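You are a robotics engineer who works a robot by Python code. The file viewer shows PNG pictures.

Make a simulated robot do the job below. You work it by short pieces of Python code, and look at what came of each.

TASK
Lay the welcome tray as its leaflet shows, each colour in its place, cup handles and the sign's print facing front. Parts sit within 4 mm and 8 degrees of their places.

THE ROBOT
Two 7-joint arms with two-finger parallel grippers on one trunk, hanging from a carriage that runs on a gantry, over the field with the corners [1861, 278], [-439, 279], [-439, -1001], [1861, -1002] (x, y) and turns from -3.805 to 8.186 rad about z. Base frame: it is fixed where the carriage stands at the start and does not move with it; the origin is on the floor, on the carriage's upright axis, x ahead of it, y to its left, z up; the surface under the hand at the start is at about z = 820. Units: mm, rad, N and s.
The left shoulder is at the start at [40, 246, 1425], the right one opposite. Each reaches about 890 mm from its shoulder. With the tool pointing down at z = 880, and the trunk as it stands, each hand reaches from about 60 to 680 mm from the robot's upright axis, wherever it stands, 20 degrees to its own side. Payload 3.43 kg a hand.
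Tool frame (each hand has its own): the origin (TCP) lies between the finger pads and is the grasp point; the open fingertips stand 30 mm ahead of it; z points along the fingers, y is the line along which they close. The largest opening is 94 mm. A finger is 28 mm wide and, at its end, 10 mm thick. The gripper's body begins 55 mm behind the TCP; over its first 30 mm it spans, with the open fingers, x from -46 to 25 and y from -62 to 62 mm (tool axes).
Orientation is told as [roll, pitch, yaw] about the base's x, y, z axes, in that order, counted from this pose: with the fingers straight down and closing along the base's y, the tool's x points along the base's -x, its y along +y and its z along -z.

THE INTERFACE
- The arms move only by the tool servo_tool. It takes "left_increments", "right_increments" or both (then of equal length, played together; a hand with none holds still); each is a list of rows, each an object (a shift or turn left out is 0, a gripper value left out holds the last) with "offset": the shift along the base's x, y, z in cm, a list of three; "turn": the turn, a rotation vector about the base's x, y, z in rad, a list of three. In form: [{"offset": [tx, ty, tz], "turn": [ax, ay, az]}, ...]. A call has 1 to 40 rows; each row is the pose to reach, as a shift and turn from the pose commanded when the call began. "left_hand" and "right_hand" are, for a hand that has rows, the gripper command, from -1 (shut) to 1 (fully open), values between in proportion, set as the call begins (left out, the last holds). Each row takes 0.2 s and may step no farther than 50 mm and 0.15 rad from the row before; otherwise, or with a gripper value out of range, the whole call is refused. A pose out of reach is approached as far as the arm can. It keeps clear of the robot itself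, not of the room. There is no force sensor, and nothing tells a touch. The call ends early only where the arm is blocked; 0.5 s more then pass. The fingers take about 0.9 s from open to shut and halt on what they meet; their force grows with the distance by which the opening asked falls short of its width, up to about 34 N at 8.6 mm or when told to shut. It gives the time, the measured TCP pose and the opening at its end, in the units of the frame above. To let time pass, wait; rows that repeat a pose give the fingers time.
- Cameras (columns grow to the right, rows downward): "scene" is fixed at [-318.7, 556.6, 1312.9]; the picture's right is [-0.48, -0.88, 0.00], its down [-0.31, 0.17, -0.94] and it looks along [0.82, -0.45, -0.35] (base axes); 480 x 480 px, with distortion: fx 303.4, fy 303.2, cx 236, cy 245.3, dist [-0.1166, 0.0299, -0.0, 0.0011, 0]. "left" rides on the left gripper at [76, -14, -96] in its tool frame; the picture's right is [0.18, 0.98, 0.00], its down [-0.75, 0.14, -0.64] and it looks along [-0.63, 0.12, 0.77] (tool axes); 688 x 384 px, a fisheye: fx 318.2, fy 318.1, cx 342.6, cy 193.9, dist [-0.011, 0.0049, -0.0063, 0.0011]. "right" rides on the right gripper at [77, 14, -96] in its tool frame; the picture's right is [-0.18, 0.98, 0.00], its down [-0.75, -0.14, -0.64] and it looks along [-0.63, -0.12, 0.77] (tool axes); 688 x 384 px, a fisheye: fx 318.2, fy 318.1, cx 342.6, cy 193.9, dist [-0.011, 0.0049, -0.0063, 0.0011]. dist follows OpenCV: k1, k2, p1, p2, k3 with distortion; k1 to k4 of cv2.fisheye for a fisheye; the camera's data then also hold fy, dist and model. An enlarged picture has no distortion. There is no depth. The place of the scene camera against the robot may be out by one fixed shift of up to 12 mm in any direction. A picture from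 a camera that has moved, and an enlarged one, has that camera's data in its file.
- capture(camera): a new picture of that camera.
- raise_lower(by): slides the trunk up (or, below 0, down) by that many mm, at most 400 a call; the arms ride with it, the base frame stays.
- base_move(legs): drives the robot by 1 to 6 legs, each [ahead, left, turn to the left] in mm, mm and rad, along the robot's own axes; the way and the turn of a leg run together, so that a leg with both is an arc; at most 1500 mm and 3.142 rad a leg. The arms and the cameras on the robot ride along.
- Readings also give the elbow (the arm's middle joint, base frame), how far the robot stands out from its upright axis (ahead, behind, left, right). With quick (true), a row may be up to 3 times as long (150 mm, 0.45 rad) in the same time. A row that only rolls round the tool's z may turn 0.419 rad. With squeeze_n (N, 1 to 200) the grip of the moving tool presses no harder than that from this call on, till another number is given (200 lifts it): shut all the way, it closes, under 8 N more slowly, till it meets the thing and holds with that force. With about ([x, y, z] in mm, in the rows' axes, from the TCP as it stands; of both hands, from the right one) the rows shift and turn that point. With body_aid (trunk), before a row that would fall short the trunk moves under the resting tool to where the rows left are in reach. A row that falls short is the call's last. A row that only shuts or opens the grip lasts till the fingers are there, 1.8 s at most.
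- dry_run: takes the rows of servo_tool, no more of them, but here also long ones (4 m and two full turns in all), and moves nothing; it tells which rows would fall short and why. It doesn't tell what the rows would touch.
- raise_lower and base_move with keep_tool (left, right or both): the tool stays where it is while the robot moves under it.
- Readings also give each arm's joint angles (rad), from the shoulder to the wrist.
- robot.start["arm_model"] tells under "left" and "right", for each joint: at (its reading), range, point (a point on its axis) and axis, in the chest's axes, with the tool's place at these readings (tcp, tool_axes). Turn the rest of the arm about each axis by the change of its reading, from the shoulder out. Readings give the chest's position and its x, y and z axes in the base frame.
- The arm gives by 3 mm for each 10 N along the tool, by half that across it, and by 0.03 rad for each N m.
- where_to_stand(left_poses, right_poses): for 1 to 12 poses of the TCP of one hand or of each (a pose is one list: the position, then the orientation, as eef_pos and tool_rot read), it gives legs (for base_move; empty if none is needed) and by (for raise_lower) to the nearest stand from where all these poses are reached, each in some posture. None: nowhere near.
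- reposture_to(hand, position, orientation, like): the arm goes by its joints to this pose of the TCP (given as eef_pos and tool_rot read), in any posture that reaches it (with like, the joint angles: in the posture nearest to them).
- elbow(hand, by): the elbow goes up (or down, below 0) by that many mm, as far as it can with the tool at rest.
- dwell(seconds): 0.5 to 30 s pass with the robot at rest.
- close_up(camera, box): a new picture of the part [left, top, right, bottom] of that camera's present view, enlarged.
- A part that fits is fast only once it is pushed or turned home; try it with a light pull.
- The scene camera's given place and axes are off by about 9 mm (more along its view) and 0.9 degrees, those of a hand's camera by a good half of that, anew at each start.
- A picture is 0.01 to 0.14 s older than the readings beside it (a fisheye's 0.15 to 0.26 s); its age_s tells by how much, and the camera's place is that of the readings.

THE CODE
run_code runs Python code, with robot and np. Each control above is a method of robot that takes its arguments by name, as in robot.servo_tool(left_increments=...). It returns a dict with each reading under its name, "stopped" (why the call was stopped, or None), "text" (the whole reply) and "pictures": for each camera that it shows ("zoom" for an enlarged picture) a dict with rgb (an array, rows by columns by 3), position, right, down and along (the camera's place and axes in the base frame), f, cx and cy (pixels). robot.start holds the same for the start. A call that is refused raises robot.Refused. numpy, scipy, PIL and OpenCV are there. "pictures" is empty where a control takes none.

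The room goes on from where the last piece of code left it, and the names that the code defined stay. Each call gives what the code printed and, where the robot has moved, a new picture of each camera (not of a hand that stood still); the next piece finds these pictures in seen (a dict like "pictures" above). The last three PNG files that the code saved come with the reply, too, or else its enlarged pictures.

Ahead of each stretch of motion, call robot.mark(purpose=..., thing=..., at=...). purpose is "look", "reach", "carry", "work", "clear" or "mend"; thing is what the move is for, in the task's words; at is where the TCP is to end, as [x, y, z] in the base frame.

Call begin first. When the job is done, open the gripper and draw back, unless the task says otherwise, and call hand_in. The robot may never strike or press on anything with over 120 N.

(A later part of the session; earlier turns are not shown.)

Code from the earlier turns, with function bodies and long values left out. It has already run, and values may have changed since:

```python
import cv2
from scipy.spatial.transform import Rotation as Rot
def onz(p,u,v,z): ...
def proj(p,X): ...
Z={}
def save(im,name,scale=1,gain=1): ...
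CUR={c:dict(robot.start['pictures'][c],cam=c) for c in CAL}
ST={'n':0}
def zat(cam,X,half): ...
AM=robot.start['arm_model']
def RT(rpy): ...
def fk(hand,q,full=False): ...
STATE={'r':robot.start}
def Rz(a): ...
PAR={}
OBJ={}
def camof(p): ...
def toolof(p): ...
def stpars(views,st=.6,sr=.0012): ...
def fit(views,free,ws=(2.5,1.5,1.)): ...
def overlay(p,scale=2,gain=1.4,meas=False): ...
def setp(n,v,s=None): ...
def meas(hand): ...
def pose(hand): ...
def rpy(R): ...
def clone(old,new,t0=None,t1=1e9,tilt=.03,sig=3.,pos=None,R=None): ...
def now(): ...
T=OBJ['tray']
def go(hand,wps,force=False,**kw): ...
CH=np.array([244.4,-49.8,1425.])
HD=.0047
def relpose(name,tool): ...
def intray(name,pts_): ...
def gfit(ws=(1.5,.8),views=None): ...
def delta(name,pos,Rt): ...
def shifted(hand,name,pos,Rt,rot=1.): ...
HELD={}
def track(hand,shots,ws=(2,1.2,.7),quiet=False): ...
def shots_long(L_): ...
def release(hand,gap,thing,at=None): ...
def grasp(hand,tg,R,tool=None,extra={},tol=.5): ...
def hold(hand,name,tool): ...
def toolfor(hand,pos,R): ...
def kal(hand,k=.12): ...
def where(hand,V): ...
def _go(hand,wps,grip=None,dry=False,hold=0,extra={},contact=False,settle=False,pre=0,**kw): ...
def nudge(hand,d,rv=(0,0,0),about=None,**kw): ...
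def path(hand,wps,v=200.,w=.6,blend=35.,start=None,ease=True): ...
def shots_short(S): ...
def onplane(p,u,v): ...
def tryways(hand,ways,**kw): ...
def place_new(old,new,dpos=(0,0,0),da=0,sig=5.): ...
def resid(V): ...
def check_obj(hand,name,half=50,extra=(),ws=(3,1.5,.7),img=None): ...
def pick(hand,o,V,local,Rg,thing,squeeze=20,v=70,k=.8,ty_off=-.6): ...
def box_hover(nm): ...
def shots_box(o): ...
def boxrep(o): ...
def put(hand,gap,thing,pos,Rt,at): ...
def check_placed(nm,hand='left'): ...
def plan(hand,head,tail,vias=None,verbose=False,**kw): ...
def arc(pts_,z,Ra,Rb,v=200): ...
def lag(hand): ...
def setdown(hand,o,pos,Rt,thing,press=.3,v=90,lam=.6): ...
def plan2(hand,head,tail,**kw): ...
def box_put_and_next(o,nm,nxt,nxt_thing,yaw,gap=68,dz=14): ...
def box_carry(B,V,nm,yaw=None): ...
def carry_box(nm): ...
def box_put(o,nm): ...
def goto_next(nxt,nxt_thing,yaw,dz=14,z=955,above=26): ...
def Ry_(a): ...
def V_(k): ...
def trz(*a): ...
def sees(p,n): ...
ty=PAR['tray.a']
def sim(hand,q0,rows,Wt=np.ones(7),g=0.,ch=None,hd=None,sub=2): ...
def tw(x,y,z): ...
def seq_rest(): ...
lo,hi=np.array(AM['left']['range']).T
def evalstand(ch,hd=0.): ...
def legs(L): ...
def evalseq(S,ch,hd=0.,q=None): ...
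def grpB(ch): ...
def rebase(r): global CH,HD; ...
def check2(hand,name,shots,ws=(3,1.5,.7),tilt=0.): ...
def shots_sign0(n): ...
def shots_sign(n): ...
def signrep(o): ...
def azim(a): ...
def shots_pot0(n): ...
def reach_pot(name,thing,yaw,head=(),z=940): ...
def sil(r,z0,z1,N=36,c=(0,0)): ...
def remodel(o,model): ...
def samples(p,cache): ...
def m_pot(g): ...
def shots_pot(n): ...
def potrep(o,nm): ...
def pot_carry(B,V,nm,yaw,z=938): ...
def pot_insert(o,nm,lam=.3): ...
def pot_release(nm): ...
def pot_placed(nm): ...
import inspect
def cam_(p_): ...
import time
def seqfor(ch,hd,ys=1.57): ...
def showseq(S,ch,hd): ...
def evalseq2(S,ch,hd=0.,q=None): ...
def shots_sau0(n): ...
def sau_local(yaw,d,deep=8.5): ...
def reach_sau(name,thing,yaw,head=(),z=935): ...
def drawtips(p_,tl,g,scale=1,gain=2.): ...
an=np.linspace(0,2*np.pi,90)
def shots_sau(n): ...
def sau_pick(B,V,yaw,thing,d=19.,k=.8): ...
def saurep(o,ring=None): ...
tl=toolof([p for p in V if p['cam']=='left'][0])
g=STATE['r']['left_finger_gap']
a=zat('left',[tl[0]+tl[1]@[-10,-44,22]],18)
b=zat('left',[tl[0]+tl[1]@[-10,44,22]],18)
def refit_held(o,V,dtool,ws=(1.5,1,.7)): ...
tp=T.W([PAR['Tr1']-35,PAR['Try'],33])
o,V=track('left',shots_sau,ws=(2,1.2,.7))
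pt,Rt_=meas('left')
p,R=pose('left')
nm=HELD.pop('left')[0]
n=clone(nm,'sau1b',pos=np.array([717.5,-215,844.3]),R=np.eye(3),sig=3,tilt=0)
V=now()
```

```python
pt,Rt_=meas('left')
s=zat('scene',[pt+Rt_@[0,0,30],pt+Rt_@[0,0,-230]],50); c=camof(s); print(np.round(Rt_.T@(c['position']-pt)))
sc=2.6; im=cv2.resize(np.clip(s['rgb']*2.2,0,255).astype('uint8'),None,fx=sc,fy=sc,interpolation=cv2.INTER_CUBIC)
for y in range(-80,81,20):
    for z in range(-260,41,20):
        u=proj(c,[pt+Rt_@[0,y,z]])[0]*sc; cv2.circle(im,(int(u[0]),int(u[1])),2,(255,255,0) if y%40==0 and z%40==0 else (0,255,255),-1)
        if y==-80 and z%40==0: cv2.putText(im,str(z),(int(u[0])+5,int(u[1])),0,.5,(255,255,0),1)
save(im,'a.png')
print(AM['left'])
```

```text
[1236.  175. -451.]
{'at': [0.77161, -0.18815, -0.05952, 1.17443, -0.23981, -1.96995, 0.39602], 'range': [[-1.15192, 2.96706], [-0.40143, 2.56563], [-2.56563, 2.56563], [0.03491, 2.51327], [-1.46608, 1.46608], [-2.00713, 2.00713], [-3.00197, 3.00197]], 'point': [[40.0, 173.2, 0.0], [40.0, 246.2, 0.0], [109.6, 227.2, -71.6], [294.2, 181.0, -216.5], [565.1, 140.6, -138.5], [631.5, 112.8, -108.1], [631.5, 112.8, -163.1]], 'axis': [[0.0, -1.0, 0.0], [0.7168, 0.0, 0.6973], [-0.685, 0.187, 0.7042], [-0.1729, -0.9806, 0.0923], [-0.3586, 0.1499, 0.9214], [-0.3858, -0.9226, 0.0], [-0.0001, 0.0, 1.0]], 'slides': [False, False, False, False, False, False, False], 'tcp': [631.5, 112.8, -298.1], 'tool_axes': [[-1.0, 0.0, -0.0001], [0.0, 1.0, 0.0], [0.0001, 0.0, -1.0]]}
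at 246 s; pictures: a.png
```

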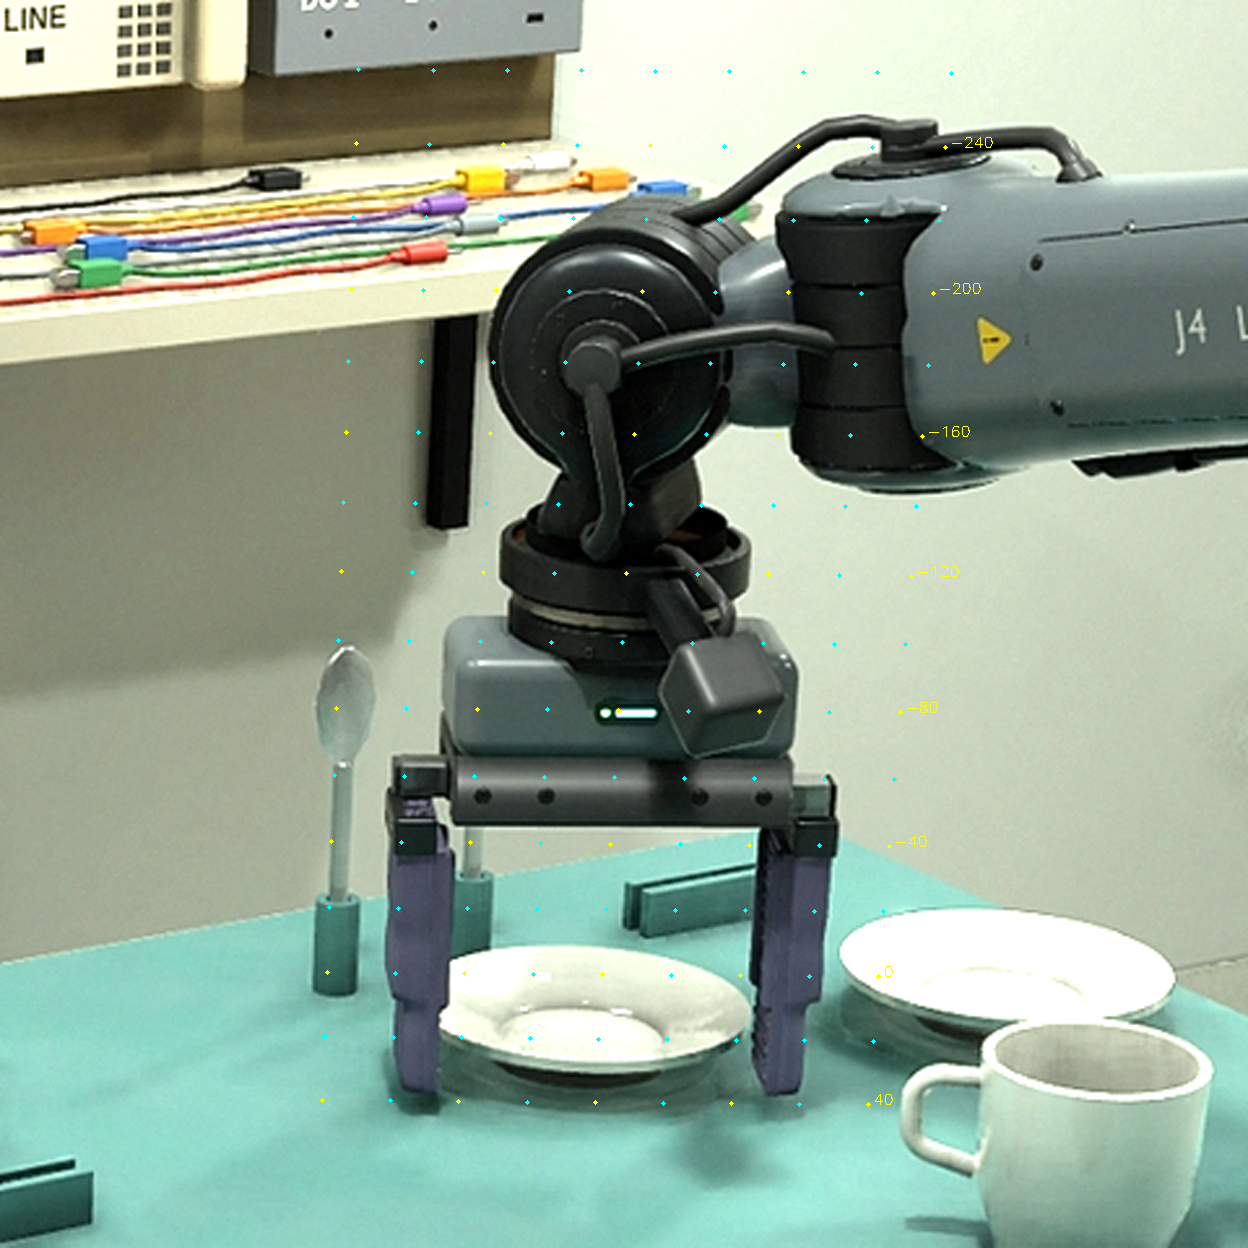

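```python
c=camof([p for p in V if p['cam']=='left'][0]); cl=camof(dict(CUR['left'],cam='left',st=ST['n'])) if 'cam' not in CUR['left'] else camof(CUR['left'])
for u in [(590,232),(640,218),(635,160),(680,150),(650,72)]: print(u,np.round(onz(cl,u[0],u[1],845)))
def Rtilt(az,al,side=1):
    z=np.array([np.cos(az)*np.cos(al),np.sin(az)*np.cos(al),-np.sin(al)]); x=side*np.array([np.sin(az),-np.cos(az),0]); return np.c_[x,np.cross(z,x),z]
def boxpts(x,y,z,step=12):
    g=[np.linspace(a,b,max(2,int(np.ceil((b-a)/step))+1)) for a,b in(x,y,z)]; P=np.stack(np.meshgrid(*g,indexing='ij'),-1).reshape(-1,3)
    m=np.zeros(len(P),bool)
    for i,(a,b) in enumerate((x,y,z)): m|=np.isclose(P[:,i],a)|np.isclose(P[:,i],b)
    return P[m]
an=np.linspace(0,2*np.pi,16,endpoint=False)
HB=np.vstack([boxpts((-46,25),(-49,49),(-105,-55)),boxpts((62,105),(-37,3),(-128,-85)),boxpts((25,70),(-25,5),(-135,-105))]+[np.c_[37*np.cos(an),37*np.sin(an),an*0+z] for z in range(-230,-104,18)])
def handpts(gap,tips=True):
    P=[HB]
    for s in(-1,1):
        y=sorted([s*gap/2,s*(gap/2+18)]); P.append(boxpts((-16,16),y,(-55,6)))
        if tips: y=sorted([s*gap/2,s*(gap/2+10.5)]); P.append(boxpts((-14,14),y,(6,30),8))
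    return np.vstack(P)
def sdbox(P,lo_,hi_):
    d=np.maximum(np.array(lo_)-P,P-np.array(hi_)); return np.linalg.norm(np.maximum(d,0),axis=1)+np.minimum(d.max(1),0)
def sdcyl(P,c,r,top):
    d=np.c_[np.hypot(P[:,0]-c[0],P[:,1]-c[1])-r,P[:,2]-top]; return np.linalg.norm(np.maximum(d,0),axis=1)+np.minimum(d.max(1),0)
T0=T.pose()[0]; RT=Rz(ty)
CYL={'cup1':((533.7,-248.1),30,884),'h1':((562,-220),14,878),'cup2':((495.1,-353.4),30,884),'h2':((456,-346),14,878),'sp1':((800,-182),11,941),'sp2':((800,-232),11,941),'sau2':((686.1,-351.5),50,844.5),'sau1':((717.9,-215.6),50,844.5)}
def clear_(P,skip=()):
    Q=(P-T0)@RT; D={'mat':P[:,2]-826.8,'trayR':sdbox(Q,(-120,-170,-40),(120,-114,0)),'trayF':sdbox(Q,(-120,-170,-40),(-112,170,0)),'trayB':sdbox(Q,(112,-170,-40),(132,170,0)),'floor':sdbox(Q,(-120,-170,-40),(120,170,-6.1)),'wall':sdbox(Q,(-120,-4,-40),(120,170,0)),
       'div':sdbox(Q,(-112,4,-40),(112,162,20)),'boxes':sdbox(Q,(-107,13,-40),(107,155,40)),'sign':sdbox(Q,(123,-106,0),(130,-14,91)),'pots':sdbox(Q,(-105,-153,0),(51,-123,19)),
       'holders':sdbox(P,(735,-125,800),(840,110,858)),'signholder':sdbox(P,(785,-360,800),(815,-290,846)),'leaflet':sdbox(P,(700,225,800),(900,650,1095))}
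    for k in('Tr1','Tr2'): D['ring'+k[-1]]=np.hypot(np.maximum(np.abs(np.hypot(Q[:,0]-PAR[k],Q[:,1]-PAR['Try'])-30.7)-2.15,0),np.maximum(Q[:,2]+2,0))
    for k,(c,r,t) in CYL.items(): D[k]=sdcyl(P,c,r,t)
    return {k:float(v.min()) for k,v in D.items() if k not in skip}
def low(D,n=4): return [(k,round(v,1)) for k,v in sorted(D.items(),key=lambda a:a[1])[:n]]
AL=np.radians(30)
def pinch(c,az,al=AL,back=0,up=0):
    "TCP for rim centre c: fingertips' midpoint 41 mm from the axis, 5.5 below the rim top"
    R=Rtilt(az,al); d=np.array([np.cos(az),np.sin(az),0]); return c-41*d+[0,0,-5.5+up]-R[:,2]*(30+back),R
for nm,c,azs in (('sau1',np.array([717.9,-215.6,844.3]),(-1,-.8,-.6,-.4,-.2)),('sau2',np.array([686.1,-351.5,844.3]),(-1.4,-1.2,-1,.1,.3,.5)),('ring1',T.W([PAR['Tr1'],PAR['Try'],11.4]),ty+np.array([-.2,-.1,0,.1,.2,.3])),('ring2',T.W([PAR['Tr2'],PAR['Try'],11.4]),ty+np.array([-.4,0,.3,.6]))):
    for az in azs:
        p_,R_=pinch(c,az); P=p_+handpts(8,False)@R_.T; p2,_=pinch(c,az,back=25); print(nm,round(az,2),low(clear_(np.vstack([P,P+p2-p_]),('sau1',) if nm!='sau1' else ())))
```

```text
Traceback (most recent call last):
  File "code127", line 2, in <module>
    c=camof([p for p in V if p['cam']=='left'][0]); cl=camof(dict(CUR['left'],cam='left',st=ST['n'])) if 'cam' not in CUR['left'] else camof(CUR['left'])
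                                                                                                                                       ~~~~~^^^^^^^^^^^^^
  File "code22", line 114, in camof
    def camof(p): return cal(p,np.r_[cvec(p['cam'])+cvec(skey(p)),0])
                                                         ~~~~^^^
  File "code22", line 110, in skey
    def skey(p): return '%s@%d'%(p['cam'],p['st'])
                                          ~^^^^^^
KeyError: 'st'
at 246 s; pictures: none, as the robot has not moved
```

```python
cl=camof(dict(CUR['left'],cam='left',st=ST['n']))
for u in [(590,232),(640,218),(635,160),(680,150),(650,72)]: print(u,np.round(onz(cl,u[0],u[1],845)))
def Rtilt(az,al,side=1):
    z=np.array([np.cos(az)*np.cos(al),np.sin(az)*np.cos(al),-np.sin(al)]); x=side*np.array([np.sin(az),-np.cos(az),0]); return np.c_[x,np.cross(z,x),z]
def boxpts(x,y,z,step=12):
    g=[np.linspace(a,b,max(2,int(np.ceil((b-a)/step))+1)) for a,b in(x,y,z)]; P=np.stack(np.meshgrid(*g,indexing='ij'),-1).reshape(-1,3)
    m=np.zeros(len(P),bool)
    for i,(a,b) in enumerate((x,y,z)): m|=np.isclose(P[:,i],a)|np.isclose(P[:,i],b)
    return P[m]
an16=np.linspace(0,2*np.pi,16,endpoint=False)
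HB=np.vstack([boxpts((-46,25),(-49,49),(-105,-55)),boxpts((62,105),(-37,3),(-128,-85)),boxpts((25,70),(-25,5),(-135,-105))]+[np.c_[37*np.cos(an16),37*np.sin(an16),an16*0+z] for z in range(-230,-104,18)])
def handpts(gap,tips=True):
    P=[HB]
    for s in(-1,1):
        y=sorted([s*gap/2,s*(gap/2+18)]); P.append(boxpts((-16,16),y,(-55,6)))
        if tips: y=sorted([s*gap/2,s*(gap/2+10.5)]); P.append(boxpts((-14,14),y,(6,30),8))
    return np.vstack(P)
def sdbox(P,lo_,hi_):
    d=np.maximum(np.array(lo_)-P,P-np.array(hi_)); return np.linalg.norm(np.maximum(d,0),axis=1)+np.minimum(d.max(1),0)
def sdcyl(P,c,r,top):
    d=np.c_[np.hypot(P[:,0]-c[0],P[:,1]-c[1])-r,P[:,2]-top]; return np.linalg.norm(np.maximum(d,0),axis=1)+np.minimum(d.max(1),0)
TRAY0=T.pose()[0]; RTRAY=Rz(ty)
CYL={'cup1':((533.7,-248.1),30,884),'h1':((562,-220),14,878),'cup2':((495.1,-353.4),30,884),'h2':((456,-346),14,878),'sp1':((800,-182),11,941),'sp2':((800,-232),11,941),'sau2':((686.1,-351.5),50,844.5),'sau1':((717.9,-215.6),50,844.5)}
def clear_(P,skip=()):
    Q=(P-TRAY0)@RTRAY; D={'mat':P[:,2]-826.8,'trayR':sdbox(Q,(-120,-170,-40),(120,-114,0)),'trayF':sdbox(Q,(-120,-170,-40),(-112,170,0)),'trayB':sdbox(Q,(112,-170,-40),(132,170,0)),'floor':sdbox(Q,(-120,-170,-40),(120,170,-6.1)),'wall':sdbox(Q,(-120,-4,-40),(120,170,0)),
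       'div':sdbox(Q,(-112,4,-40),(112,162,20)),'boxes':sdbox(Q,(-107,13,-40),(107,155,40)),'sign':sdbox(Q,(123,-106,0),(130,-14,91)),'pots':sdbox(Q,(-105,-153,0),(51,-123,19)),
       'holders':sdbox(P,(735,-125,800),(840,110,858)),'signholder':sdbox(P,(785,-360,800),(815,-290,846)),'leaflet':sdbox(P,(700,225,800),(900,650,1095))}
    for k in('Tr1','Tr2'): D['ring'+k[-1]]=np.hypot(np.maximum(np.abs(np.hypot(Q[:,0]-PAR[k],Q[:,1]-PAR['Try'])-30.7)-2.15,0),np.maximum(Q[:,2]+2,0))
    for k,(c,r,t) in CYL.items(): D[k]=sdcyl(P,c,r,t)
    return {k:float(v.min()) for k,v in D.items() if k not in skip}
def lowest(D,n=4): return [(k,round(v,1)) for k,v in sorted(D.items(),key=lambda a:a[1])[:n]]
AL=np.radians(30)
def pinch(c,az,al=AL,back=0,up=0):
    "TCP for rim centre c: fingertips' midpoint 41 mm from the axis, 5.5 below the rim top"
    R=Rtilt(az,al); d=np.array([np.cos(az),np.sin(az),0]); return c-41*d+[0,0,-5.5+up]-R[:,2]*(30+back),R
for nm,c,azs in (('sau1',np.array([717.9,-215.6,844.3]),(-1,-.8,-.6,-.4,-.2)),('sau2',np.array([686.1,-351.5,844.3]),(-1.4,-1.2,-1,.1,.3,.5)),('ring1',T.W([PAR['Tr1'],PAR['Try'],11.4]),ty+np.array([-.2,-.1,0,.1,.2,.3])),('ring2',T.W([PAR['Tr2'],PAR['Try'],11.4]),ty+np.array([-.4,0,.3,.6]))):
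    for az in azs:
        p_,R_=pinch(c,az); P=p_+handpts(8,False)@R_.T; p2,_=pinch(c,az,back=25); print(nm,round(az,2),lowest(clear_(np.vstack([P,P+p2-p_]),('sau1','sau2'))))
```

```text
(590, 232) [776. -65. 845.]
(640, 218) [783. -13. 845.]
(635, 160) [725. -42. 845.]
(680, 150) [729.   9. 845.]
(650, 72) [672. -43. 845.]
sau1 -1 [('mat', 4.9), ('holders', 45.7), ('h1', 55.0), ('cup1', 66.1)]
sau1 -0.8 [('mat', 4.9), ('h1', 28.6), ('cup1', 33.5), ('holders', 59.6)]
sau1 -0.6 [('mat', 4.9), ('cup1', 9.7), ('h1', 15.8), ('holders', 70.8)]
sau1 -0.4 [('mat', 4.9), ('cup1', 9.7), ('h1', 15.7), ('cup2', 79.7)]
sau1 -0.2 [('h1', -3.7), ('mat', 4.9), ('cup1', 10.0), ('cup2', 53.8)]
sau2 -1.4 [('mat', 4.9), ('cup1', 9.8), ('h1', 15.7), ('holders', 45.9)]
sau2 -1.2 [('mat', 4.9), ('cup1', 9.7), ('h1', 19.7), ('cup2', 73.2)]
sau2 -1 [('h1', -5.6), ('mat', 4.9), ('cup1', 9.7), ('cup2', 40.9)]
sau2 0.1 [('cup2', -20.1), ('mat', 4.9), ('h2', 11.0), ('cup1', 42.1)]
sau2 0.3 [('cup2', -20.1), ('mat', 4.9), ('h2', 16.7), ('cup1', 67.8)]
sau2 0.5 [('mat', 4.9), ('cup2', 13.9), ('h2', 55.3), ('cup1', 90.6)]
ring1 -0.31 [('div', -10.8), ('boxes', -7.0), ('ring2', 4.7), ('floor', 4.9)]
ring1 -0.21 [('div', 0.1), ('floor', 4.9), ('ring2', 5.9), ('wall', 6.0)]
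ring1 -0.11 [('floor', 4.9), ('ring2', 5.9), ('wall', 9.9), ('div', 15.9)]
ring1 -0.01 [('floor', 4.9), ('ring2', 5.9), ('trayF', 17.7), ('trayR', 18.4)]
ring1 0.09 [('ring2', 4.7), ('floor', 4.9), ('trayR', 7.2), ('pots', 8.1)]
ring1 0.19 [('pots', -3.0), ('floor', 4.9), ('ring2', 5.5), ('trayR', 6.0)]
ring2 -0.51 [('trayF', -1.2), ('floor', 4.9), ('wall', 9.7), ('div', 19.3)]
ring2 -0.11 [('trayF', 7.9), ('floor', 10.1), ('mat', 26.7), ('ring2', 35.2)]
ring2 0.19 [('trayF', 0.9), ('floor', 5.0), ('trayR', 19.4), ('mat', 26.7)]
ring2 0.49 [('trayF', -1.1), ('trayR', 1.8), ('floor', 4.9), ('pots', 10.1)]
at 246 s; pictures: none, as the robot has not moved
```

```python
src=inspect.getsource(clear_).replace("(735,-125,800),(840,110,858)","(660,-76,800),(800,20,858)"); exec(src)
def pinch(c,az,al=AL,back=0,up=0,gap=14,clr=.7,bite=0.):
    "TCP for a saucer with rim centre c: lower fingertip clr above the ground, its pad just at the rim's lower edge"
    R=Rtilt(az,al); d=np.array([np.cos(az),np.sin(az),0]); h=clr+10*np.cos(al); r=50-(13.9-h)/np.tan(al)-bite
    tip=c-(r+back)*d+[0,0,h-17.5+up]; return tip-R[:,1]*(gap/2-.4)*1-R[:,2]*30,R
C1=OBJ['sau1b'].pose()[0]; C2=OBJ['sau2'].pose()[0]; RG={k:T.W([PAR[k],PAR['Try'],PAR['Tzs']+17.5]) for k in('Tr1','Tr2')}
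def sauseq(c,az,al,ring,az2):
    via=T.W([min(PAR[ring],30),-230,11.4])
    return [pinch(c,az,al,back=25,up=65),pinch(c,az,al,back=25),pinch(c,az,al,up=65),pinch(via,az2,up=50),pinch(RG[ring],az2,up=50),pinch(RG[ring],az2),pinch(RG[ring],az2,back=18),pinch(RG[ring],az2,back=18,up=55)]
def runseq(S,ch,hd,q=None,show=False):
    ch=np.array(ch,float); q=np.array(STATE['r']['left_joint angles'] if q is None else q); Rb=Rz(hd); x,R=fk('left',q); st=(Rb@x+ch,Rb@R); out=[]; worst=9
    for k,w_ in enumerate(S):
        rows=path('left',[w_],start=st,v=240,w=.75,ease=False); s=sim('left',q,rows,hd=hd,sub=1); q=s[-1,:7]; st=(np.array(w_[0],float),st[1] if w_[1] is None else w_[1])
        mg=np.minimum(s[:,:7]-lo,hi-s[:,:7]); mg[:,1]=s[:,1]+np.where(s[:,0]>0,.15,.28)
        cam=np.maximum(s[:,5]+1.79,np.maximum(-.65-s[:,6],s[:,6]-.2)); m=np.c_[mg,cam].min(0); m[3]=min(m[3],s[:,3].min()-.45)
        if s[:,7].max()>3: m[0]=-1
        if m.min()<.15: out.append('%d:j%d %.2f'%(k,m.argmin()+1,m.min()))
        worst=min(worst,m.min())
        if show: _,_,ps,_=fk('left',q,True); print(k,np.round(w_[0]),np.round(q,2),'elbow',np.round(Rb@ps[3]+ch),'j5',np.round(Rb@ps[4]+ch),'m %.2f'%m.min())
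    return round(float(worst),2),out,q
q_up=sim('left',STATE['r']['left_joint angles'],path('left',[(pose('left')[0]+[0,0,75],None)]))[-1,:7]
res=[]
for cx in (-20,50,120,190):
  for cy in (-300,-220,-140,-60):
    for hd in (0,-.3,-.6):
      for cz in (CH[2],CH[2]-100):
        ch=[cx,cy,cz]; S=sauseq(C1,-.75,AL,'Tr1',ty+.03); w_,out,q=runseq(S,ch,hd,q_up); w2,o2,_=runseq(sauseq(C2,-1.25,.62,'Tr2',ty),ch,hd,q); res.append((w_,w2,cx,cy,hd,round(cz),out,o2))
for r_ in sorted(res,key=lambda r:-min(r[0],r[1]))[:10]: print(r_)
print()
for r_ in sorted(res,key=lambda r:-r[0])[:10]: print(r_)
```

```text
(-1.0, -1.0, -20, -300, 0, 1464, ['0:j1 -1.00', '1:j1 -1.00', '2:j1 -1.00', '3:j1 -1.00', '4:j1 -1.00', '5:j1 -1.00', '6:j1 0.05', '7:j1 0.06'], ['0:j1 -1.00', '1:j1 -1.00', '2:j1 -1.00', '3:j1 -1.00', '4:j3 0.00', '5:j1 -1.00', '6:j3 0.03'])
(-1.0, -1.0, -20, -300, 0, 1364, ['0:j1 -1.00', '1:j2 -0.20', '2:j2 -0.24', '3:j1 -1.00', '4:j2 0.04'], ['0:j1 -1.00', '1:j1 -1.00', '2:j1 -1.00', '3:j1 -1.00', '4:j2 -0.11', '5:j2 0.14', '7:j2 0.09'])
(-1.0, -1.0, -20, -300, -0.3, 1464, ['0:j2 -0.23', '1:j2 0.02', '2:j2 -0.04', '3:j1 -1.00', '4:j3 0.09', '5:j3 0.09', '6:j3 0.09'], ['0:j2 -0.13', '1:j1 -1.00', '2:j1 -1.00', '3:j2 -0.22', '4:j6 0.10', '5:j3 0.12', '6:j3 0.13', '7:j6 0.14'])
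(-1.0, -1.0, -20, -300, -0.3, 1364, ['0:j1 -1.00', '1:j2 -0.16', '2:j2 -0.20', '3:j2 -0.22', '4:j2 0.10'], ['0:j1 -1.00', '1:j2 -0.19', '2:j2 -0.25', '3:j1 -1.00', '4:j6 0.00', '5:j6 0.10', '6:j6 0.12', '7:j6 0.00'])
(-1.0, -1.0, -20, -300, -0.6, 1464, ['0:j2 -0.19', '3:j1 -1.00', '4:j1 -1.00', '5:j1 -1.00', '6:j3 0.00', '7:j3 0.11'], ['0:j2 0.05', '1:j2 0.13', '2:j2 0.06', '3:j1 -1.00', '4:j1 -1.00', '5:j1 -1.00', '6:j1 -1.00', '7:j3 0.11'])
(-0.16, -1.0, -20, -300, -0.6, 1364, ['0:j2 -0.16', '1:j2 0.11', '2:j2 0.07', '3:j6 0.03', '4:j6 0.04', '7:j6 0.11'], ['0:j2 -0.05', '1:j2 -0.02', '2:j2 -0.06', '3:j1 -1.00', '4:j6 0.00', '5:j3 0.10', '6:j3 0.08', '7:j6 0.04'])
(-1.0, -1.0, -20, -220, 0, 1464, ['0:j1 -1.00', '1:j1 -1.00', '2:j1 -1.00', '3:j1 -1.00', '4:j2 0.12'], ['0:j1 -1.00', '1:j1 -1.00', '2:j7 0.06', '3:j1 -1.00', '4:j1 -1.00', '5:j1 -1.00', '6:j7 0.00', '7:j7 0.05'])
(-1.0, -1.0, -20, -220, 0, 1364, ['0:j1 -1.00', '1:j2 -0.21', '2:j1 -1.00', '3:j2 -0.22'], ['0:j1 -1.00', '1:j1 -1.00', '2:j1 -1.00', '3:j1 -1.00', '4:j1 -1.00', '5:j1 -1.00', '6:j1 -1.00', '7:j5 0.02'])
(-1.0, -1.0, -20, -220, -0.3, 1464, ['0:j1 -1.00', '1:j2 -0.11', '2:j2 -0.16', '3:j1 -1.00', '4:j3 0.11'], ['0:j1 -1.00', '1:j1 -1.00', '2:j1 -1.00', '3:j1 -1.00', '4:j1 -1.00', '5:j4 -0.08', '6:j4 -0.18', '7:j1 -1.00'])
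(-1.0, -1.0, -20, -220, -0.3, 1364, ['0:j1 -1.00', '1:j2 -0.19', '2:j2 -0.23', '3:j2 -0.25', '4:j2 0.14'], ['0:j1 -1.00', '1:j2 -0.21', '2:j1 -1.00', '3:j1 -1.00', '4:j2 0.10'])

(-0.16, -1.0, -20, -300, -0.6, 1364, ['0:j2 -0.16', '1:j2 0.11', '2:j2 0.07', '3:j6 0.03', '4:j6 0.04', '7:j6 0.11'], ['0:j2 -0.05', '1:j2 -0.02', '2:j2 -0.06', '3:j1 -1.00', '4:j6 0.00', '5:j3 0.10', '6:j3 0.08', '7:j6 0.04'])
(-0.25, -1.0, -20, -220, -0.6, 1364, ['0:j2 -0.25', '1:j2 -0.01', '2:j2 -0.05', '3:j2 -0.05', '4:j6 0.15', '6:j3 0.15', '7:j6 0.14'], ['0:j2 -0.24', '1:j2 -0.18', '2:j2 -0.22', '3:j1 -1.00', '4:j6 0.00', '5:j6 0.07', '6:j3 0.06', '7:j1 -1.00'])
(-1.0, -1.0, -20, -300, 0, 1464, ['0:j1 -1.00', '1:j1 -1.00', '2:j1 -1.00', '3:j1 -1.00', '4:j1 -1.00', '5:j1 -1.00', '6:j1 0.05', '7:j1 0.06'], ['0:j1 -1.00', '1:j1 -1.00', '2:j1 -1.00', '3:j1 -1.00', '4:j3 0.00', '5:j1 -1.00', '6:j3 0.03'])
(-1.0, -1.0, -20, -300, 0, 1364, ['0:j1 -1.00', '1:j2 -0.20', '2:j2 -0.24', '3:j1 -1.00', '4:j2 0.04'], ['0:j1 -1.00', '1:j1 -1.00', '2:j1 -1.00', '3:j1 -1.00', '4:j2 -0.11', '5:j2 0.14', '7:j2 0.09'])
(-1.0, -1.0, -20, -300, -0.3, 1464, ['0:j2 -0.23', '1:j2 0.02', '2:j2 -0.04', '3:j1 -1.00', '4:j3 0.09', '5:j3 0.09', '6:j3 0.09'], ['0:j2 -0.13', '1:j1 -1.00', '2:j1 -1.00', '3:j2 -0.22', '4:j6 0.10', '5:j3 0.12', '6:j3 0.13', '7:j6 0.14'])
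(-1.0, -1.0, -20, -300, -0.3, 1364, ['0:j1 -1.00', '1:j2 -0.16', '2:j2 -0.20', '3:j2 -0.22', '4:j2 0.10'], ['0:j1 -1.00', '1:j2 -0.19', '2:j2 -0.25', '3:j1 -1.00', '4:j6 0.00', '5:j6 0.10', '6:j6 0.12', '7:j6 0.00'])
(-1.0, -1.0, -20, -300, -0.6, 1464, ['0:j2 -0.19', '3:j1 -1.00', '4:j1 -1.00', '5:j1 -1.00', '6:j3 0.00', '7:j3 0.11'], ['0:j2 0.05', '1:j2 0.13', '2:j2 0.06', '3:j1 -1.00', '4:j1 -1.00', '5:j1 -1.00', '6:j1 -1.00', '7:j3 0.11'])
(-1.0, -1.0, -20, -220, 0, 1464, ['0:j1 -1.00', '1:j1 -1.00', '2:j1 -1.00', '3:j1 -1.00', '4:j2 0.12'], ['0:j1 -1.00', '1:j1 -1.00', '2:j7 0.06', '3:j1 -1.00', '4:j1 -1.00', '5:j1 -1.00', '6:j7 0.00', '7:j7 0.05'])
(-1.0, -1.0, -20, -220, 0, 1364, ['0:j1 -1.00', '1:j2 -0.21', '2:j1 -1.00', '3:j2 -0.22'], ['0:j1 -1.00', '1:j1 -1.00', '2:j1 -1.00', '3:j1 -1.00', '4:j1 -1.00', '5:j1 -1.00', '6:j1 -1.00', '7:j5 0.02'])
(-1.0, -1.0, -20, -220, -0.3, 1464, ['0:j1 -1.00', '1:j2 -0.11', '2:j2 -0.16', '3:j1 -1.00', '4:j3 0.11'], ['0:j1 -1.00', '1:j1 -1.00', '2:j1 -1.00', '3:j1 -1.00', '4:j1 -1.00', '5:j4 -0.08', '6:j4 -0.18', '7:j1 -1.00'])
at 246 s; pictures: none, as the robot has not moved
```

```python
for ch,hd in (([-20,-300,1364],-.6),([-50,-220,1364],-.3)):
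    print(ch,hd); runseq(sauseq(C1,-.75,AL,'Tr1',ty+.03),ch,hd,q_up,show=True)
```

```text
[-20, -300, 1364] -0.6
0 [ 652. -154.  922.] [ 1.03 -0.11  1.85  1.55  1.03 -1.57 -1.38] elbow [ 385. -289. 1183.] j5 [ 550.  -79. 1083.] m -0.16
1 [ 652. -154.  857.] [ 1.08  0.03  2.13  1.36  0.87 -1.42 -1.48] elbow [ 412. -254. 1190.] j5 [ 548.  -66. 1024.] m 0.11
2 [ 670. -171.  922.] [ 1.12 -0.08  1.92  1.5   1.02 -1.47 -1.43] elbow [ 401. -289. 1205.] j5 [ 566.  -89. 1087.] m 0.07
3 [443.  80. 929.] [ 0.79  0.07  2.19  1.97  1.14 -1.98 -1.35] elbow [ 365. -207. 1114.] j5 [ 339.   73. 1069.] m 0.03
4 [487. 249. 929.] [ 0.62  0.53  2.2   1.45  1.1  -1.82 -1.3 ] elbow [ 384.  -43. 1127.] j5 [ 374.  237. 1077.] m 0.05
5 [487. 249. 879.] [ 0.64  0.63  2.41  1.29  1.02 -1.67 -1.42] elbow [ 388.  -17. 1142.] j5 [ 367.  246. 1036.] m 0.15
6 [469. 250. 879.] [ 0.6   0.61  2.41  1.31  1.03 -1.73 -1.41] elbow [ 379.  -19. 1131.] j5 [ 352.  247. 1033.] m 0.16
7 [469. 250. 934.] [ 0.57  0.5   2.18  1.48  1.13 -1.9  -1.28] elbow [ 370.  -45. 1114.] j5 [ 360.  237. 1078.] m 0.11
[-50, -220, 1364] -0.3
0 [ 652. -154.  922.] [ 1.24 -0.4   1.98  1.32  0.47 -1.15 -0.99] elbow [ 318. -187. 1247.] j5 [ 510.  -52. 1086.] m -1.00
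1 [ 652. -154.  857.] [ 1.16 -0.29  2.1   1.1   0.32 -1.06 -0.99] elbow [ 325. -151. 1215.] j5 [ 506.  -46. 1022.] m -0.19
2 [ 670. -171.  922.] [ 1.26 -0.38  2.    1.24  0.44 -1.07 -0.98] elbow [ 323. -182. 1251.] j5 [ 524.  -65. 1086.] m -0.23
3 [443.  80. 929.] [ 1.49 -0.02  2.57  2.04  0.14 -1.51 -1.12] elbow [ 385.  -85. 1312.] j5 [ 320.   89. 1096.] m -1.00
4 [487. 249. 929.] [ 1.14  0.13  2.14  1.65  0.27 -1.49 -0.78] elbow [ 364.  -17. 1211.] j5 [ 354.  237. 1082.] m 0.12
5 [487. 249. 879.] [ 1.12  0.21  2.28  1.51  0.21 -1.42 -0.85] elbow [ 360.    9. 1203.] j5 [ 351.  241. 1038.] m 0.29
6 [469. 250. 879.] [ 1.1   0.21  2.29  1.55  0.2  -1.47 -0.86] elbow [ 358.   10. 1199.] j5 [ 337.  243. 1037.] m 0.28
7 [469. 250. 934.] [ 1.13  0.12  2.13  1.7   0.27 -1.54 -0.77] elbow [ 362.  -18. 1207.] j5 [ 340.  238. 1085.] m 0.25
at 246 s; pictures: none, as the robot has not moved
```

```python
def ik(pose_,ch,hd,q0,fix=None,it=60):
    Rb=Rz(hd); x=Rb.T@(np.array(pose_[0])-ch); Rt=Rb.T@pose_[1]; q=np.array(q0,float); W=np.ones(7)
    if fix is not None: q[fix[0]]=fix[1]; W[fix[0]]=0
    for _ in range(it):
        p,R,ps,ax=fk('left',q,True); e=np.r_[x-p,200*Rot.from_matrix(Rt@R.T).as_rotvec()]
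        if np.linalg.norm(e)<.05: break
        J=np.vstack([np.cross(ax,p-ps).T,200*ax.T]); dq=(W[:,None]*J.T)@np.linalg.solve((J*W)@J.T+100*np.eye(6),e); q=np.clip(q+dq*min(1,.4/np.abs(dq).max()),lo,hi)
    return q,np.linalg.norm(e)
t0=time.time(); res=[]
S1=sauseq(C1,-.75,AL,'Tr1',ty+.03); S2=sauseq(C2,-1.25,.62,'Tr2',ty)
for cx in (-60,20,100):
  for cy in (-300,-200,-100):
    for hd in (0,-.35):
      for cz in (CH[2],CH[2]-100):
        ch=np.array([cx,cy,cz])
        for j2 in (.15,.5):
            q0,e=ik(S1[0],ch,hd,[.5,j2,-.3,1.1,0,-.4,1.57],fix=(1,j2))
            if e>1: continue
            w_,out,q=runseq(S1[1:],ch,hd,q0); w2,o2,_=runseq(S2,ch,hd,q); res.append((w_,w2,cx,cy,hd,round(cz),j2,out,o2))
print(time.time()-t0)
for r_ in sorted(res,key=lambda r:-min(r[0],r[1]))[:10]: print(r_)
print()
for r_ in sorted(res,key=lambda r:-r[0])[:10]: print(r_)
```

```text
3.8812003135681152
(0.37, 0.25, 100, -100, -0.35, 1464, 0.5, [], [])
(0.27, 0.16, 100, -300, 0, 1364, 0.15, [], [])
(0.1, 0.14, 100, -300, -0.35, 1464, 0.15, ['2:j2 0.10'], ['3:j2 0.14'])
(0.09, 0.09, 20, -300, -0.35, 1364, 0.15, ['2:j2 0.09'], ['3:j2 0.09'])
(0.27, 0.08, 100, -200, 0, 1364, 0.5, [], ['7:j1 0.08'])
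(0.07, 0.05, 20, -100, -0.35, 1364, 0.5, ['3:j1 0.15', '6:j1 0.07'], ['4:j1 0.11', '7:j1 0.05'])
(0.25, 0.05, 100, -100, 0, 1364, 0.15, [], ['0:j2 0.14', '1:j2 0.05', '2:j2 0.07'])
(0.15, 0.0, 100, -200, -0.35, 1464, 0.15, ['2:j2 0.15'], ['3:j1 0.03', '4:j1 0.02', '5:j1 0.09', '6:j1 0.13', '7:j1 0.00'])
(0.36, -0.12, 20, -300, 0, 1364, 0.5, [], ['1:j4 -0.12', '2:j4 0.06'])
(-1.0, -1.0, -60, -300, 0, 1364, 0.15, ['0:j1 -1.00'], ['0:j1 -1.00', '1:j1 -1.00', '2:j1 -1.00', '3:j1 -1.00', '4:j1 -1.00', '5:j1 -1.00', '6:j5 0.00', '7:j6 0.01'])

(0.48, -1.0, -60, -300, -0.35, 1364, 0.5, [], ['1:j1 -1.00', '2:j1 -1.00', '3:j2 0.11'])
(0.48, -1.0, 100, -300, 0, 1464, 0.5, [], ['1:j4 -0.08', '2:j1 -1.00'])
(0.37, 0.25, 100, -100, -0.35, 1464, 0.5, [], [])
(0.36, -0.12, 20, -300, 0, 1364, 0.5, [], ['1:j4 -0.12', '2:j4 0.06'])
(0.34, -1.0, 20, -300, -0.35, 1464, 0.5, [], ['1:j4 -0.10', '2:j1 -1.00'])
(0.28, -1.0, -60, -100, -0.35, 1364, 0.15, [], ['0:j4 -0.20', '1:j1 -1.00', '2:j1 -1.00', '3:j1 -1.00', '4:j1 -1.00', '5:j5 0.05', '6:j5 0.00', '7:j1 -1.00'])
(0.27, -1.0, -60, -200, -0.35, 1364, 0.5, [], ['1:j1 -1.00', '2:j1 -1.00', '3:j1 -1.00', '4:j1 -1.00', '5:j1 -1.00', '6:j4 0.02', '7:j5 0.10'])
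(0.27, -1.0, 20, -300, 0, 1364, 0.15, [], ['1:j1 -1.00', '3:j1 -1.00', '4:j1 -1.00', '5:j1 0.08', '6:j1 0.11', '7:j1 -1.00'])
(0.27, -1.0, 100, -300, 0, 1464, 0.15, [], ['1:j1 -1.00', '2:j1 -1.00', '3:j1 -1.00', '4:j5 0.04'])
(0.27, 0.16, 100, -300, 0, 1364, 0.15, [], [])
at 246 s; pictures: none, as the robot has not moved
```

```python
t0=time.time(); res=[]
for cx in (100,150,200,250):
  for cy in (-380,-300,-220,-140):
    for hd in (HD,-.2,-.4):
        ch=np.array([cx,cy,CH[2]])
        for j2 in (.2,.4,.6):
            q0,e=ik(S1[0],ch,hd,[.5,j2,-.3,1.1,0,-.4,1.57],fix=(1,j2))
            if e>1: continue
            w_,out,q=runseq(S1[1:],ch,hd,q0)
            if w_<0: continue
            w2,o2,_=runseq(S2,ch,hd,q); res.append((w_,w2,cx,cy,round(hd,2),j2,out,o2))
print(time.time()-t0)
for r_ in sorted(res,key=lambda r:-min(r[0],r[1]))[:24]: print(r_)
```

```text
7.380184173583984
(0.34, 0.29, 200, -220, -0.01, 0.6, [], [])
(0.24, 0.25, 150, -380, -0.2, 0.2, [], [])
(0.33, 0.24, 200, -380, -0.01, 0.2, [], [])
(0.32, 0.23, 150, -380, -0.01, 0.2, [], [])
(0.45, 0.23, 200, -140, -0.01, 0.4, [], [])
(0.23, 0.21, 150, -220, -0.01, 0.6, [], [])
(0.41, 0.18, 100, -380, -0.2, 0.4, [], [])
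(0.24, 0.18, 100, -300, -0.2, 0.2, [], [])
(0.25, 0.17, 100, -380, -0.2, 0.2, [], [])
(0.41, 0.17, 150, -380, -0.01, 0.4, [], [])
(0.32, 0.16, 150, -300, -0.01, 0.2, [], [])
(0.15, 0.15, 150, -380, -0.4, 0.2, [], [])
(0.29, 0.15, 250, -140, -0.01, 0.4, [], [])
(0.32, 0.14, 250, -380, -0.01, 0.2, [], ['3:j1 0.14'])
(0.37, 0.13, 150, -300, -0.01, 0.6, [], ['7:j1 0.13'])
(0.23, 0.13, 200, -380, -0.2, 0.2, [], ['3:j1 0.13'])
(0.16, 0.12, 100, -380, -0.4, 0.2, [], ['3:j2 0.15', '5:j4 0.15', '6:j4 0.12'])
(0.3, 0.11, 100, -220, -0.2, 0.6, [], ['7:j1 0.11'])
(0.43, 0.11, 150, -140, -0.01, 0.4, [], ['1:j2 0.11'])
(0.11, 0.1, 100, -300, -0.4, 0.2, ['2:j2 0.11'], ['3:j1 0.10', '4:j1 0.11', '7:j1 0.12'])
(0.29, 0.09, 100, -380, -0.4, 0.4, [], ['3:j1 0.09', '4:j1 0.10', '7:j1 0.15'])
(0.34, 0.09, 100, -140, -0.2, 0.4, [], ['1:j4 0.09', '7:j1 0.15'])
(0.31, 0.09, 150, -300, -0.01, 0.4, [], ['3:j1 0.09', '4:j1 0.09', '7:j1 0.10'])
(0.21, 0.09, 150, -140, -0.2, 0.6, [], ['3:j5 0.09', '4:j5 0.10', '7:j5 0.09'])
at 246 s; pictures: none, as the robot has not moved
```

```python
for j2 in (0,.1,.2,.3,.4,.5):
    q0,e=ik(S1[0],CH,HD,[.5,j2,-.3,1.1,0,-.4,1.57],fix=(1,j2))
    w_,out,q=runseq(S1[1:],CH,HD,q0)
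    print(j2,round(e,2),np.round(q0,2),w_,out,[ (a,)+runseq(sauseq(C2,a,al,'Tr2',ty),CH,HD,q)[:2] for a,al in((-1.25,.62),(.55,AL))])
for ch,j2 in (([200,-380,CH[2]],.2),([200,-220,CH[2]],.6)):
    ch=np.array(ch); q0,e=ik(S1[0],ch,HD,[.5,j2,-.3,1.1,0,-.4,1.57],fix=(1,j2)); print(ch,np.round(q0,2)); w_,out,q=runseq(S1[1:]+S2,ch,HD,q0,show=True)
```

```text
0 10.61 [-0.03  0.    0.91  1.32 -1.47 -0.5   1.27] -1.0 ['0:j5 0.06', '1:j5 0.01', '2:j1 -1.00', '3:j1 -1.00', '4:j4 -0.23', '5:j4 -0.13', '6:j4 -0.30'] [(-1.25, -1.0, ['0:j1 -1.00', '1:j3 0.14', '2:j3 0.12', '3:j1 -1.00', '4:j1 -1.00', '5:j1 -1.00', '6:j4 -0.39', '7:j1 -1.00']), (0.55, -1.0, ['0:j1 -1.00', '1:j1 -1.00', '2:j1 -1.00', '3:j1 -1.00', '4:j1 -1.00', '5:j4 -0.27', '6:j1 -1.00', '7:j4 0.05'])]
0.1 0.0 [-0.13  0.1   0.71  1.37 -1.36 -0.33  1.34] -1.0 ['1:j5 0.13', '2:j5 0.12', '3:j1 -1.00', '4:j4 -0.19', '5:j4 -0.20', '6:j4 -0.34'] [(-1.25, -1.0, ['0:j1 -1.00', '1:j1 -1.00', '2:j1 -1.00', '3:j1 -1.00', '4:j1 -1.00', '5:j1 -1.00', '6:j1 -1.00', '7:j1 -1.00']), (0.55, -1.0, ['0:j1 -1.00', '1:j7 0.04', '2:j7 0.02', '3:j1 -1.00', '4:j1 -1.00', '5:j1 -1.00', '6:j3 0.01', '7:j3 0.03'])]
0.2 0.0 [-0.2   0.2   0.55  1.4  -1.24 -0.19  1.42] -1.0 ['3:j1 -1.00', '4:j4 -0.18', '5:j4 -0.20', '6:j4 -0.26'] [(-1.25, -1.0, ['0:j1 -1.00', '1:j1 -1.00', '2:j1 -1.00', '3:j1 -1.00', '4:j1 -1.00', '5:j1 -1.00', '6:j1 -1.00', '7:j1 -1.00']), (0.55, -1.0, ['0:j1 -1.00', '1:j2 0.09', '2:j5 0.11', '3:j7 0.05', '4:j1 -1.00', '5:j1 -1.00', '6:j1 -1.00', '7:j1 -1.00'])]
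0.3 0.02 [-0.26  0.3   0.41  1.44 -1.12 -0.08  1.5 ] -1.0 ['3:j1 -1.00', '4:j4 -0.18', '5:j4 -0.19', '6:j4 -0.23'] [(-1.25, -1.0, ['0:j1 -1.00', '1:j1 -1.00', '2:j1 -1.00', '3:j1 -1.00', '4:j1 -1.00', '5:j1 -1.00', '6:j4 -0.21', '7:j4 -0.14']), (0.55, -1.0, ['0:j1 -1.00', '1:j2 -0.01', '2:j2 0.03', '3:j1 0.01', '4:j1 0.07', '5:j1 -1.00', '6:j1 -1.00', '7:j1 -1.00'])]
0.4 0.01 [-0.3   0.4   0.29  1.46 -1.    0.02  1.59] -0.33 ['4:j4 -0.20', '5:j4 -0.22', '6:j4 -0.33'] [(-1.25, -1.0, ['0:j1 -1.00', '2:j5 0.13', '4:j1 -1.00', '5:j1 -1.00', '6:j4 -0.11', '7:j4 -0.03']), (0.55, -1.0, ['0:j1 -1.00', '1:j2 0.01', '2:j2 0.05', '3:j1 0.06', '4:j7 0.00', '5:j1 -1.00', '6:j1 -1.00', '7:j1 -1.00'])]
0.5 0.01 [-0.33  0.5   0.16  1.49 -0.87  0.1   1.67] -0.26 ['4:j4 -0.19', '5:j4 -0.20', '6:j4 -0.26'] [(-1.25, -1.0, ['0:j1 -1.00', '1:j1 -1.00', '2:j1 -1.00', '3:j1 -1.00', '4:j1 -1.00', '5:j1 -1.00', '6:j4 -0.19', '7:j1 -1.00']), (0.55, -1.0, ['0:j1 -1.00', '1:j1 -1.00', '2:j1 -1.00', '3:j1 -1.00', '4:j1 -1.00', '5:j1 -1.00', '6:j1 -1.00', '7:j2 -0.25'])]
[ 200.  -380.  1463.8] [-0.17  0.2   0.22  1.47 -0.93 -0.21  1.52]
0 [ 652. -154.  857.] [-0.09  0.2   0.17  1.19 -0.87 -0.08  1.36] elbow [ 244.  -61. 1132.] j5 [479.   5. 986.] m 0.48
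1 [ 670. -171.  922.] [-0.13  0.17  0.19  1.44 -0.91 -0.24  1.51] elbow [ 232.  -69. 1130.] j5 [ 495.   -9. 1039.] m 0.45
2 [443.  80. 929.] [-0.7   0.05  0.74  1.7  -0.78  0.09  1.67] elbow [  43.  -93. 1191.] j5 [ 215.   97. 1068.] m 0.33
3 [487. 249. 929.] [-0.49  0.49  0.77  1.17 -0.88  0.26  1.72] elbow [ 128.   45. 1198.] j5 [ 267.  263. 1078.] m 0.43
4 [487. 249. 879.] [-0.39  0.54  0.65  0.91 -0.84  0.37  1.61] elbow [ 161.   57. 1194.] j5 [ 274.  264. 1035.] m 0.46
5 [469. 250. 879.] [-0.42  0.54  0.67  0.92 -0.86  0.4   1.6 ] elbow [ 151.   56. 1197.] j5 [ 258.  265. 1036.] m 0.47
6 [469. 250. 934.] [-0.53  0.48  0.81  1.2  -0.9   0.27  1.72] elbow [ 115.   42. 1202.] j5 [ 250.  264. 1084.] m 0.57
7 [ 658. -268.  923.] [ 0.12  0.3  -0.16  1.29 -1.12 -0.25  1.53] elbow [ 313.  -40. 1145.] j5 [ 586.  -52. 1062.] m 0.34
8 [ 658. -268.  858.] [ 0.2   0.26 -0.23  0.98 -1.03 -0.15  1.32] elbow [ 339.  -54. 1148.] j5 [ 585.  -56. 1005.] m 0.39
9 [ 666. -291.  923.] [ 0.15  0.26 -0.18  1.27 -1.09 -0.29  1.52] elbow [ 321.  -55. 1143.] j5 [ 593.  -75. 1059.] m 0.37
10 [357.  91. 929.] [-0.92  0.12  0.7   1.67 -0.72  0.32  1.69] elbow [  -8.  -71. 1242.] j5 [ 142.  111. 1082.] m 0.24
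11 [376. 263. 929.] [-0.76  0.55  0.74  1.14 -0.82  0.56  1.74] elbow [  69.   61. 1245.] j5 [ 174.  277. 1092.] m 0.27
12 [376. 263. 879.] [-0.62  0.61  0.57  0.87 -0.78  0.68  1.65] elbow [ 109.   75. 1230.] j5 [ 183.  279. 1046.] m 0.42
13 [358. 265. 879.] [-0.64  0.61  0.57  0.85 -0.79  0.72  1.64] elbow [ 104.   76. 1234.] j5 [ 169.  281. 1047.] m 0.40
14 [358. 265. 934.] [-0.79  0.54  0.77  1.14 -0.84  0.58  1.73] elbow [  61.   59. 1251.] j5 [ 158.  279. 1098.] m 0.36
[ 200.  -220.  1463.8] [ 0.16  0.6  -1.    1.58  0.02 -0.17  2.11]
0 [ 652. -154.  857.] [ 0.18  0.49 -1.03  1.32  0.05 -0.01  2.07] elbow [ 314.  160. 1160.] j5 [482.   5. 990.] m 0.64
1 [ 670. -171.  922.] [ 0.21  0.54 -1.    1.53 -0.   -0.19  2.11] elbow [ 322.  178. 1170.] j5 [ 502.   -4. 1045.] m 0.67
2 [443.  80. 929.] [-0.59  0.92 -0.88  1.89  0.9  -0.12  2.2 ] elbow [ 136.  282. 1266.] j5 [ 209.  104. 1056.] m 0.56
3 [487. 249. 929.] [-0.59  1.19 -0.75  1.66  0.78  0.01  2.66] elbow [ 183.  333. 1330.] j5 [ 255.  266. 1063.] m 0.34
4 [487. 249. 879.] [-0.49  1.03 -0.77  1.47  0.71  0.11  2.64] elbow [ 174.  307. 1284.] j5 [ 257.  259. 1016.] m 0.35
5 [469. 250. 879.] [-0.53  1.04 -0.77  1.47  0.75  0.13  2.64] elbow [ 167.  307. 1288.] j5 [ 240.  259. 1016.] m 0.36
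6 [469. 250. 934.] [-0.65  1.21 -0.74  1.68  0.83  0.02  2.66] elbow [ 179.  336. 1338.] j5 [ 238.  266. 1068.] m 0.34
7 [ 658. -268.  923.] [ 0.47  0.39 -1.11  1.33 -0.47 -0.08  2.03] elbow [ 403.  128. 1182.] j5 [ 591.  -56. 1074.] m 0.44
8 [ 658. -268.  858.] [ 0.47  0.28 -1.15  1.04 -0.41  0.07  1.93] elbow [ 406.   91. 1173.] j5 [ 589.  -64. 1018.] m 0.43
9 [ 666. -291.  923.] [ 0.5   0.33 -1.11  1.27 -0.47 -0.09  2.03] elbow [ 412.  107. 1180.] j5 [ 599.  -80. 1074.] m 0.46
10 [357.  91. 929.] [-0.75  0.94 -0.92  1.86  1.02  0.05  2.21] elbow [ 108.  286. 1291.] j5 [ 128.  113. 1065.] m 0.40
11 [376. 263. 929.] [-0.81  1.19 -0.79  1.61  1.02  0.17  2.68] elbow [ 152.  332. 1346.] j5 [ 147.  275. 1067.] m 0.32
12 [376. 263. 879.] [-0.7   1.03 -0.8   1.41  0.93  0.26  2.68] elbow [ 137.  305. 1301.] j5 [ 149.  269. 1019.] m 0.32
13 [358. 265. 879.] [-0.73  1.02 -0.8   1.39  0.96  0.28  2.69] elbow [ 130.  303. 1302.] j5 [ 132.  269. 1019.] m 0.31
14 [358. 265. 934.] [-0.86  1.19 -0.79  1.61  1.06  0.18  2.69] elbow [ 147.  332. 1351.] j5 [ 130.  276. 1072.] m 0.29
at 246 s; pictures: none, as the robot has not moved
```

```python
cupA=(np.array([534,-248]),-2.3); cupB=(np.array([495,-353]),-.15)
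def cupseq(order):
    return legs([(c[0],T.W([PAR[k],PAR['Try'],0]),893,922,955,c[1],ty) for c,k in zip(order,('Tr1','Tr2'))])
def spseq(ys): return legs([(np.array(a),T.W([PAR[k],PAR['Thy'],0]),920,922,970,ys,ty+ys) for a,k in(([800,-182],'Ts1'),([800,-232],'Ts2'))])
def best(S,ch,hd,seeds):
    b=(-2,None,None,None)
    for q_,j2 in seeds:
        q0,e=ik(S[0],ch,hd,q_,fix=(1,j2))
        if e>1: continue
        w_,out,q=runseq(S[1:],ch,hd,q0)
        if w_>b[0]: b=(w_,j2,q0,q)
    return b
t0=time.time(); res=[]
for cx in (200,240,280):
  for cy in (-380,-320,-260,-200):
    for hd in (HD,.15):
        ch=np.array([cx,cy,CH[2]])
        a=best(S1+S2,ch,hd,[([.5,j2,-.3,1.1,0,-.4,1.57],j2) for j2 in(.2,.35,.5,.65)])
        b=best(cupseq((cupB,cupA)),ch,hd,[([0,j2,-.8,1.8,.5,-1.6,-.2],j2) for j2 in(.2,.4,.6)])
        b2=best(cupseq((cupA,cupB)),ch,hd,[([0,j2,-.3,1.8,0,-1.6,-2.],j2) for j2 in(.1,.3,.5)])
        c_=best(spseq(-1.57),ch,hd,[([.3,j2,-.3,1.2,0,-1.5,-1.6],j2) for j2 in(0,.15,.3)])
        print(cx,cy,round(hd,2),'sau',a[:2],'cupBA',b[:2],'cupAB',b2[:2],'spoon',c_[:2])
print(time.time()-t0)
```

```text
200 -380 -0.01 sau (0.24, 0.2) cupBA (0.01, 0.2) cupAB (0.02, 0.1) spoon (0.1, 0)
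200 -380 0.15 sau (0.31, 0.2) cupBA (-2, None) cupAB (-1.0, 0.1) spoon (-2, None)
200 -320 -0.01 sau (0.09, 0.2) cupBA (-2, None) cupAB (0.02, 0.1) spoon (-1.0, 0)
200 -320 0.15 sau (0.19, 0.2) cupBA (-2, None) cupAB (-1.0, 0.1) spoon (-2, None)
200 -260 -0.01 sau (0.16, 0.65) cupBA (-2, None) cupAB (-1.0, 0.1) spoon (-2, None)
200 -260 0.15 sau (0.3, 0.5) cupBA (-2, None) cupAB (-2, None) spoon (-2, None)
200 -200 -0.01 sau (0.16, 0.5) cupBA (-2, None) cupAB (-2, None) spoon (-2, None)
200 -200 0.15 sau (0.23, 0.5) cupBA (-2, None) cupAB (-2, None) spoon (-2, None)
240 -380 -0.01 sau (0.16, 0.2) cupBA (-0.05, 0.2) cupAB (0.06, 0.1) spoon (-1.0, 0)
240 -380 0.15 sau (0.26, 0.2) cupBA (-2, None) cupAB (0.04, 0.1) spoon (-1.0, 0)
240 -320 -0.01 sau (0.02, 0.2) cupBA (-2, None) cupAB (0.08, 0.1) spoon (-1.0, 0)
240 -320 0.15 sau (0.2, 0.65) cupBA (-2, None) cupAB (0.03, 0.1) spoon (-2, None)
240 -260 -0.01 sau (0.03, 0.65) cupBA (-2, None) cupAB (0.05, 0.1) spoon (-1.0, 0)
240 -260 0.15 sau (0.22, 0.65) cupBA (-2, None) cupAB (-2, None) spoon (-2, None)
240 -200 -0.01 sau (0.19, 0.65) cupBA (-2, None) cupAB (-2, None) spoon (-2, None)
240 -200 0.15 sau (0.3, 0.5) cupBA (-2, None) cupAB (-2, None) spoon (-2, None)
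280 -380 -0.01 sau (0.08, 0.2) cupBA (-1.0, 0.2) cupAB (-0.04, 0.1) spoon (0.06, 0)
280 -380 0.15 sau (0.19, 0.2) cupBA (-0.05, 0.2) cupAB (0.09, 0.1) spoon (-1.0, 0)
280 -320 -0.01 sau (-1.0, 0.2) cupBA (0.01, 0.2) cupAB (-0.09, 0.1) spoon (-2, None)
280 -320 0.15 sau (0.04, 0.2) cupBA (-2, None) cupAB (0.1, 0.1) spoon (-1.0, 0)
280 -260 -0.01 sau (-1.0, 0.2) cupBA (-2, None) cupAB (-0.07, 0.1) spoon (-2, None)
280 -260 0.15 sau (0.26, 0.65) cupBA (-2, None) cupAB (0.06, 0.1) spoon (-2, None)
280 -200 -0.01 sau (0.21, 0.65) cupBA (-2, None) cupAB (-1.0, 0.1) spoon (-1.0, 0)
280 -200 0.15 sau (0.23, 0.5) cupBA (-2, None) cupAB (-2, None) spoon (-2, None)
10.597261428833008
at 246 s; pictures: none, as the robot has not moved
```

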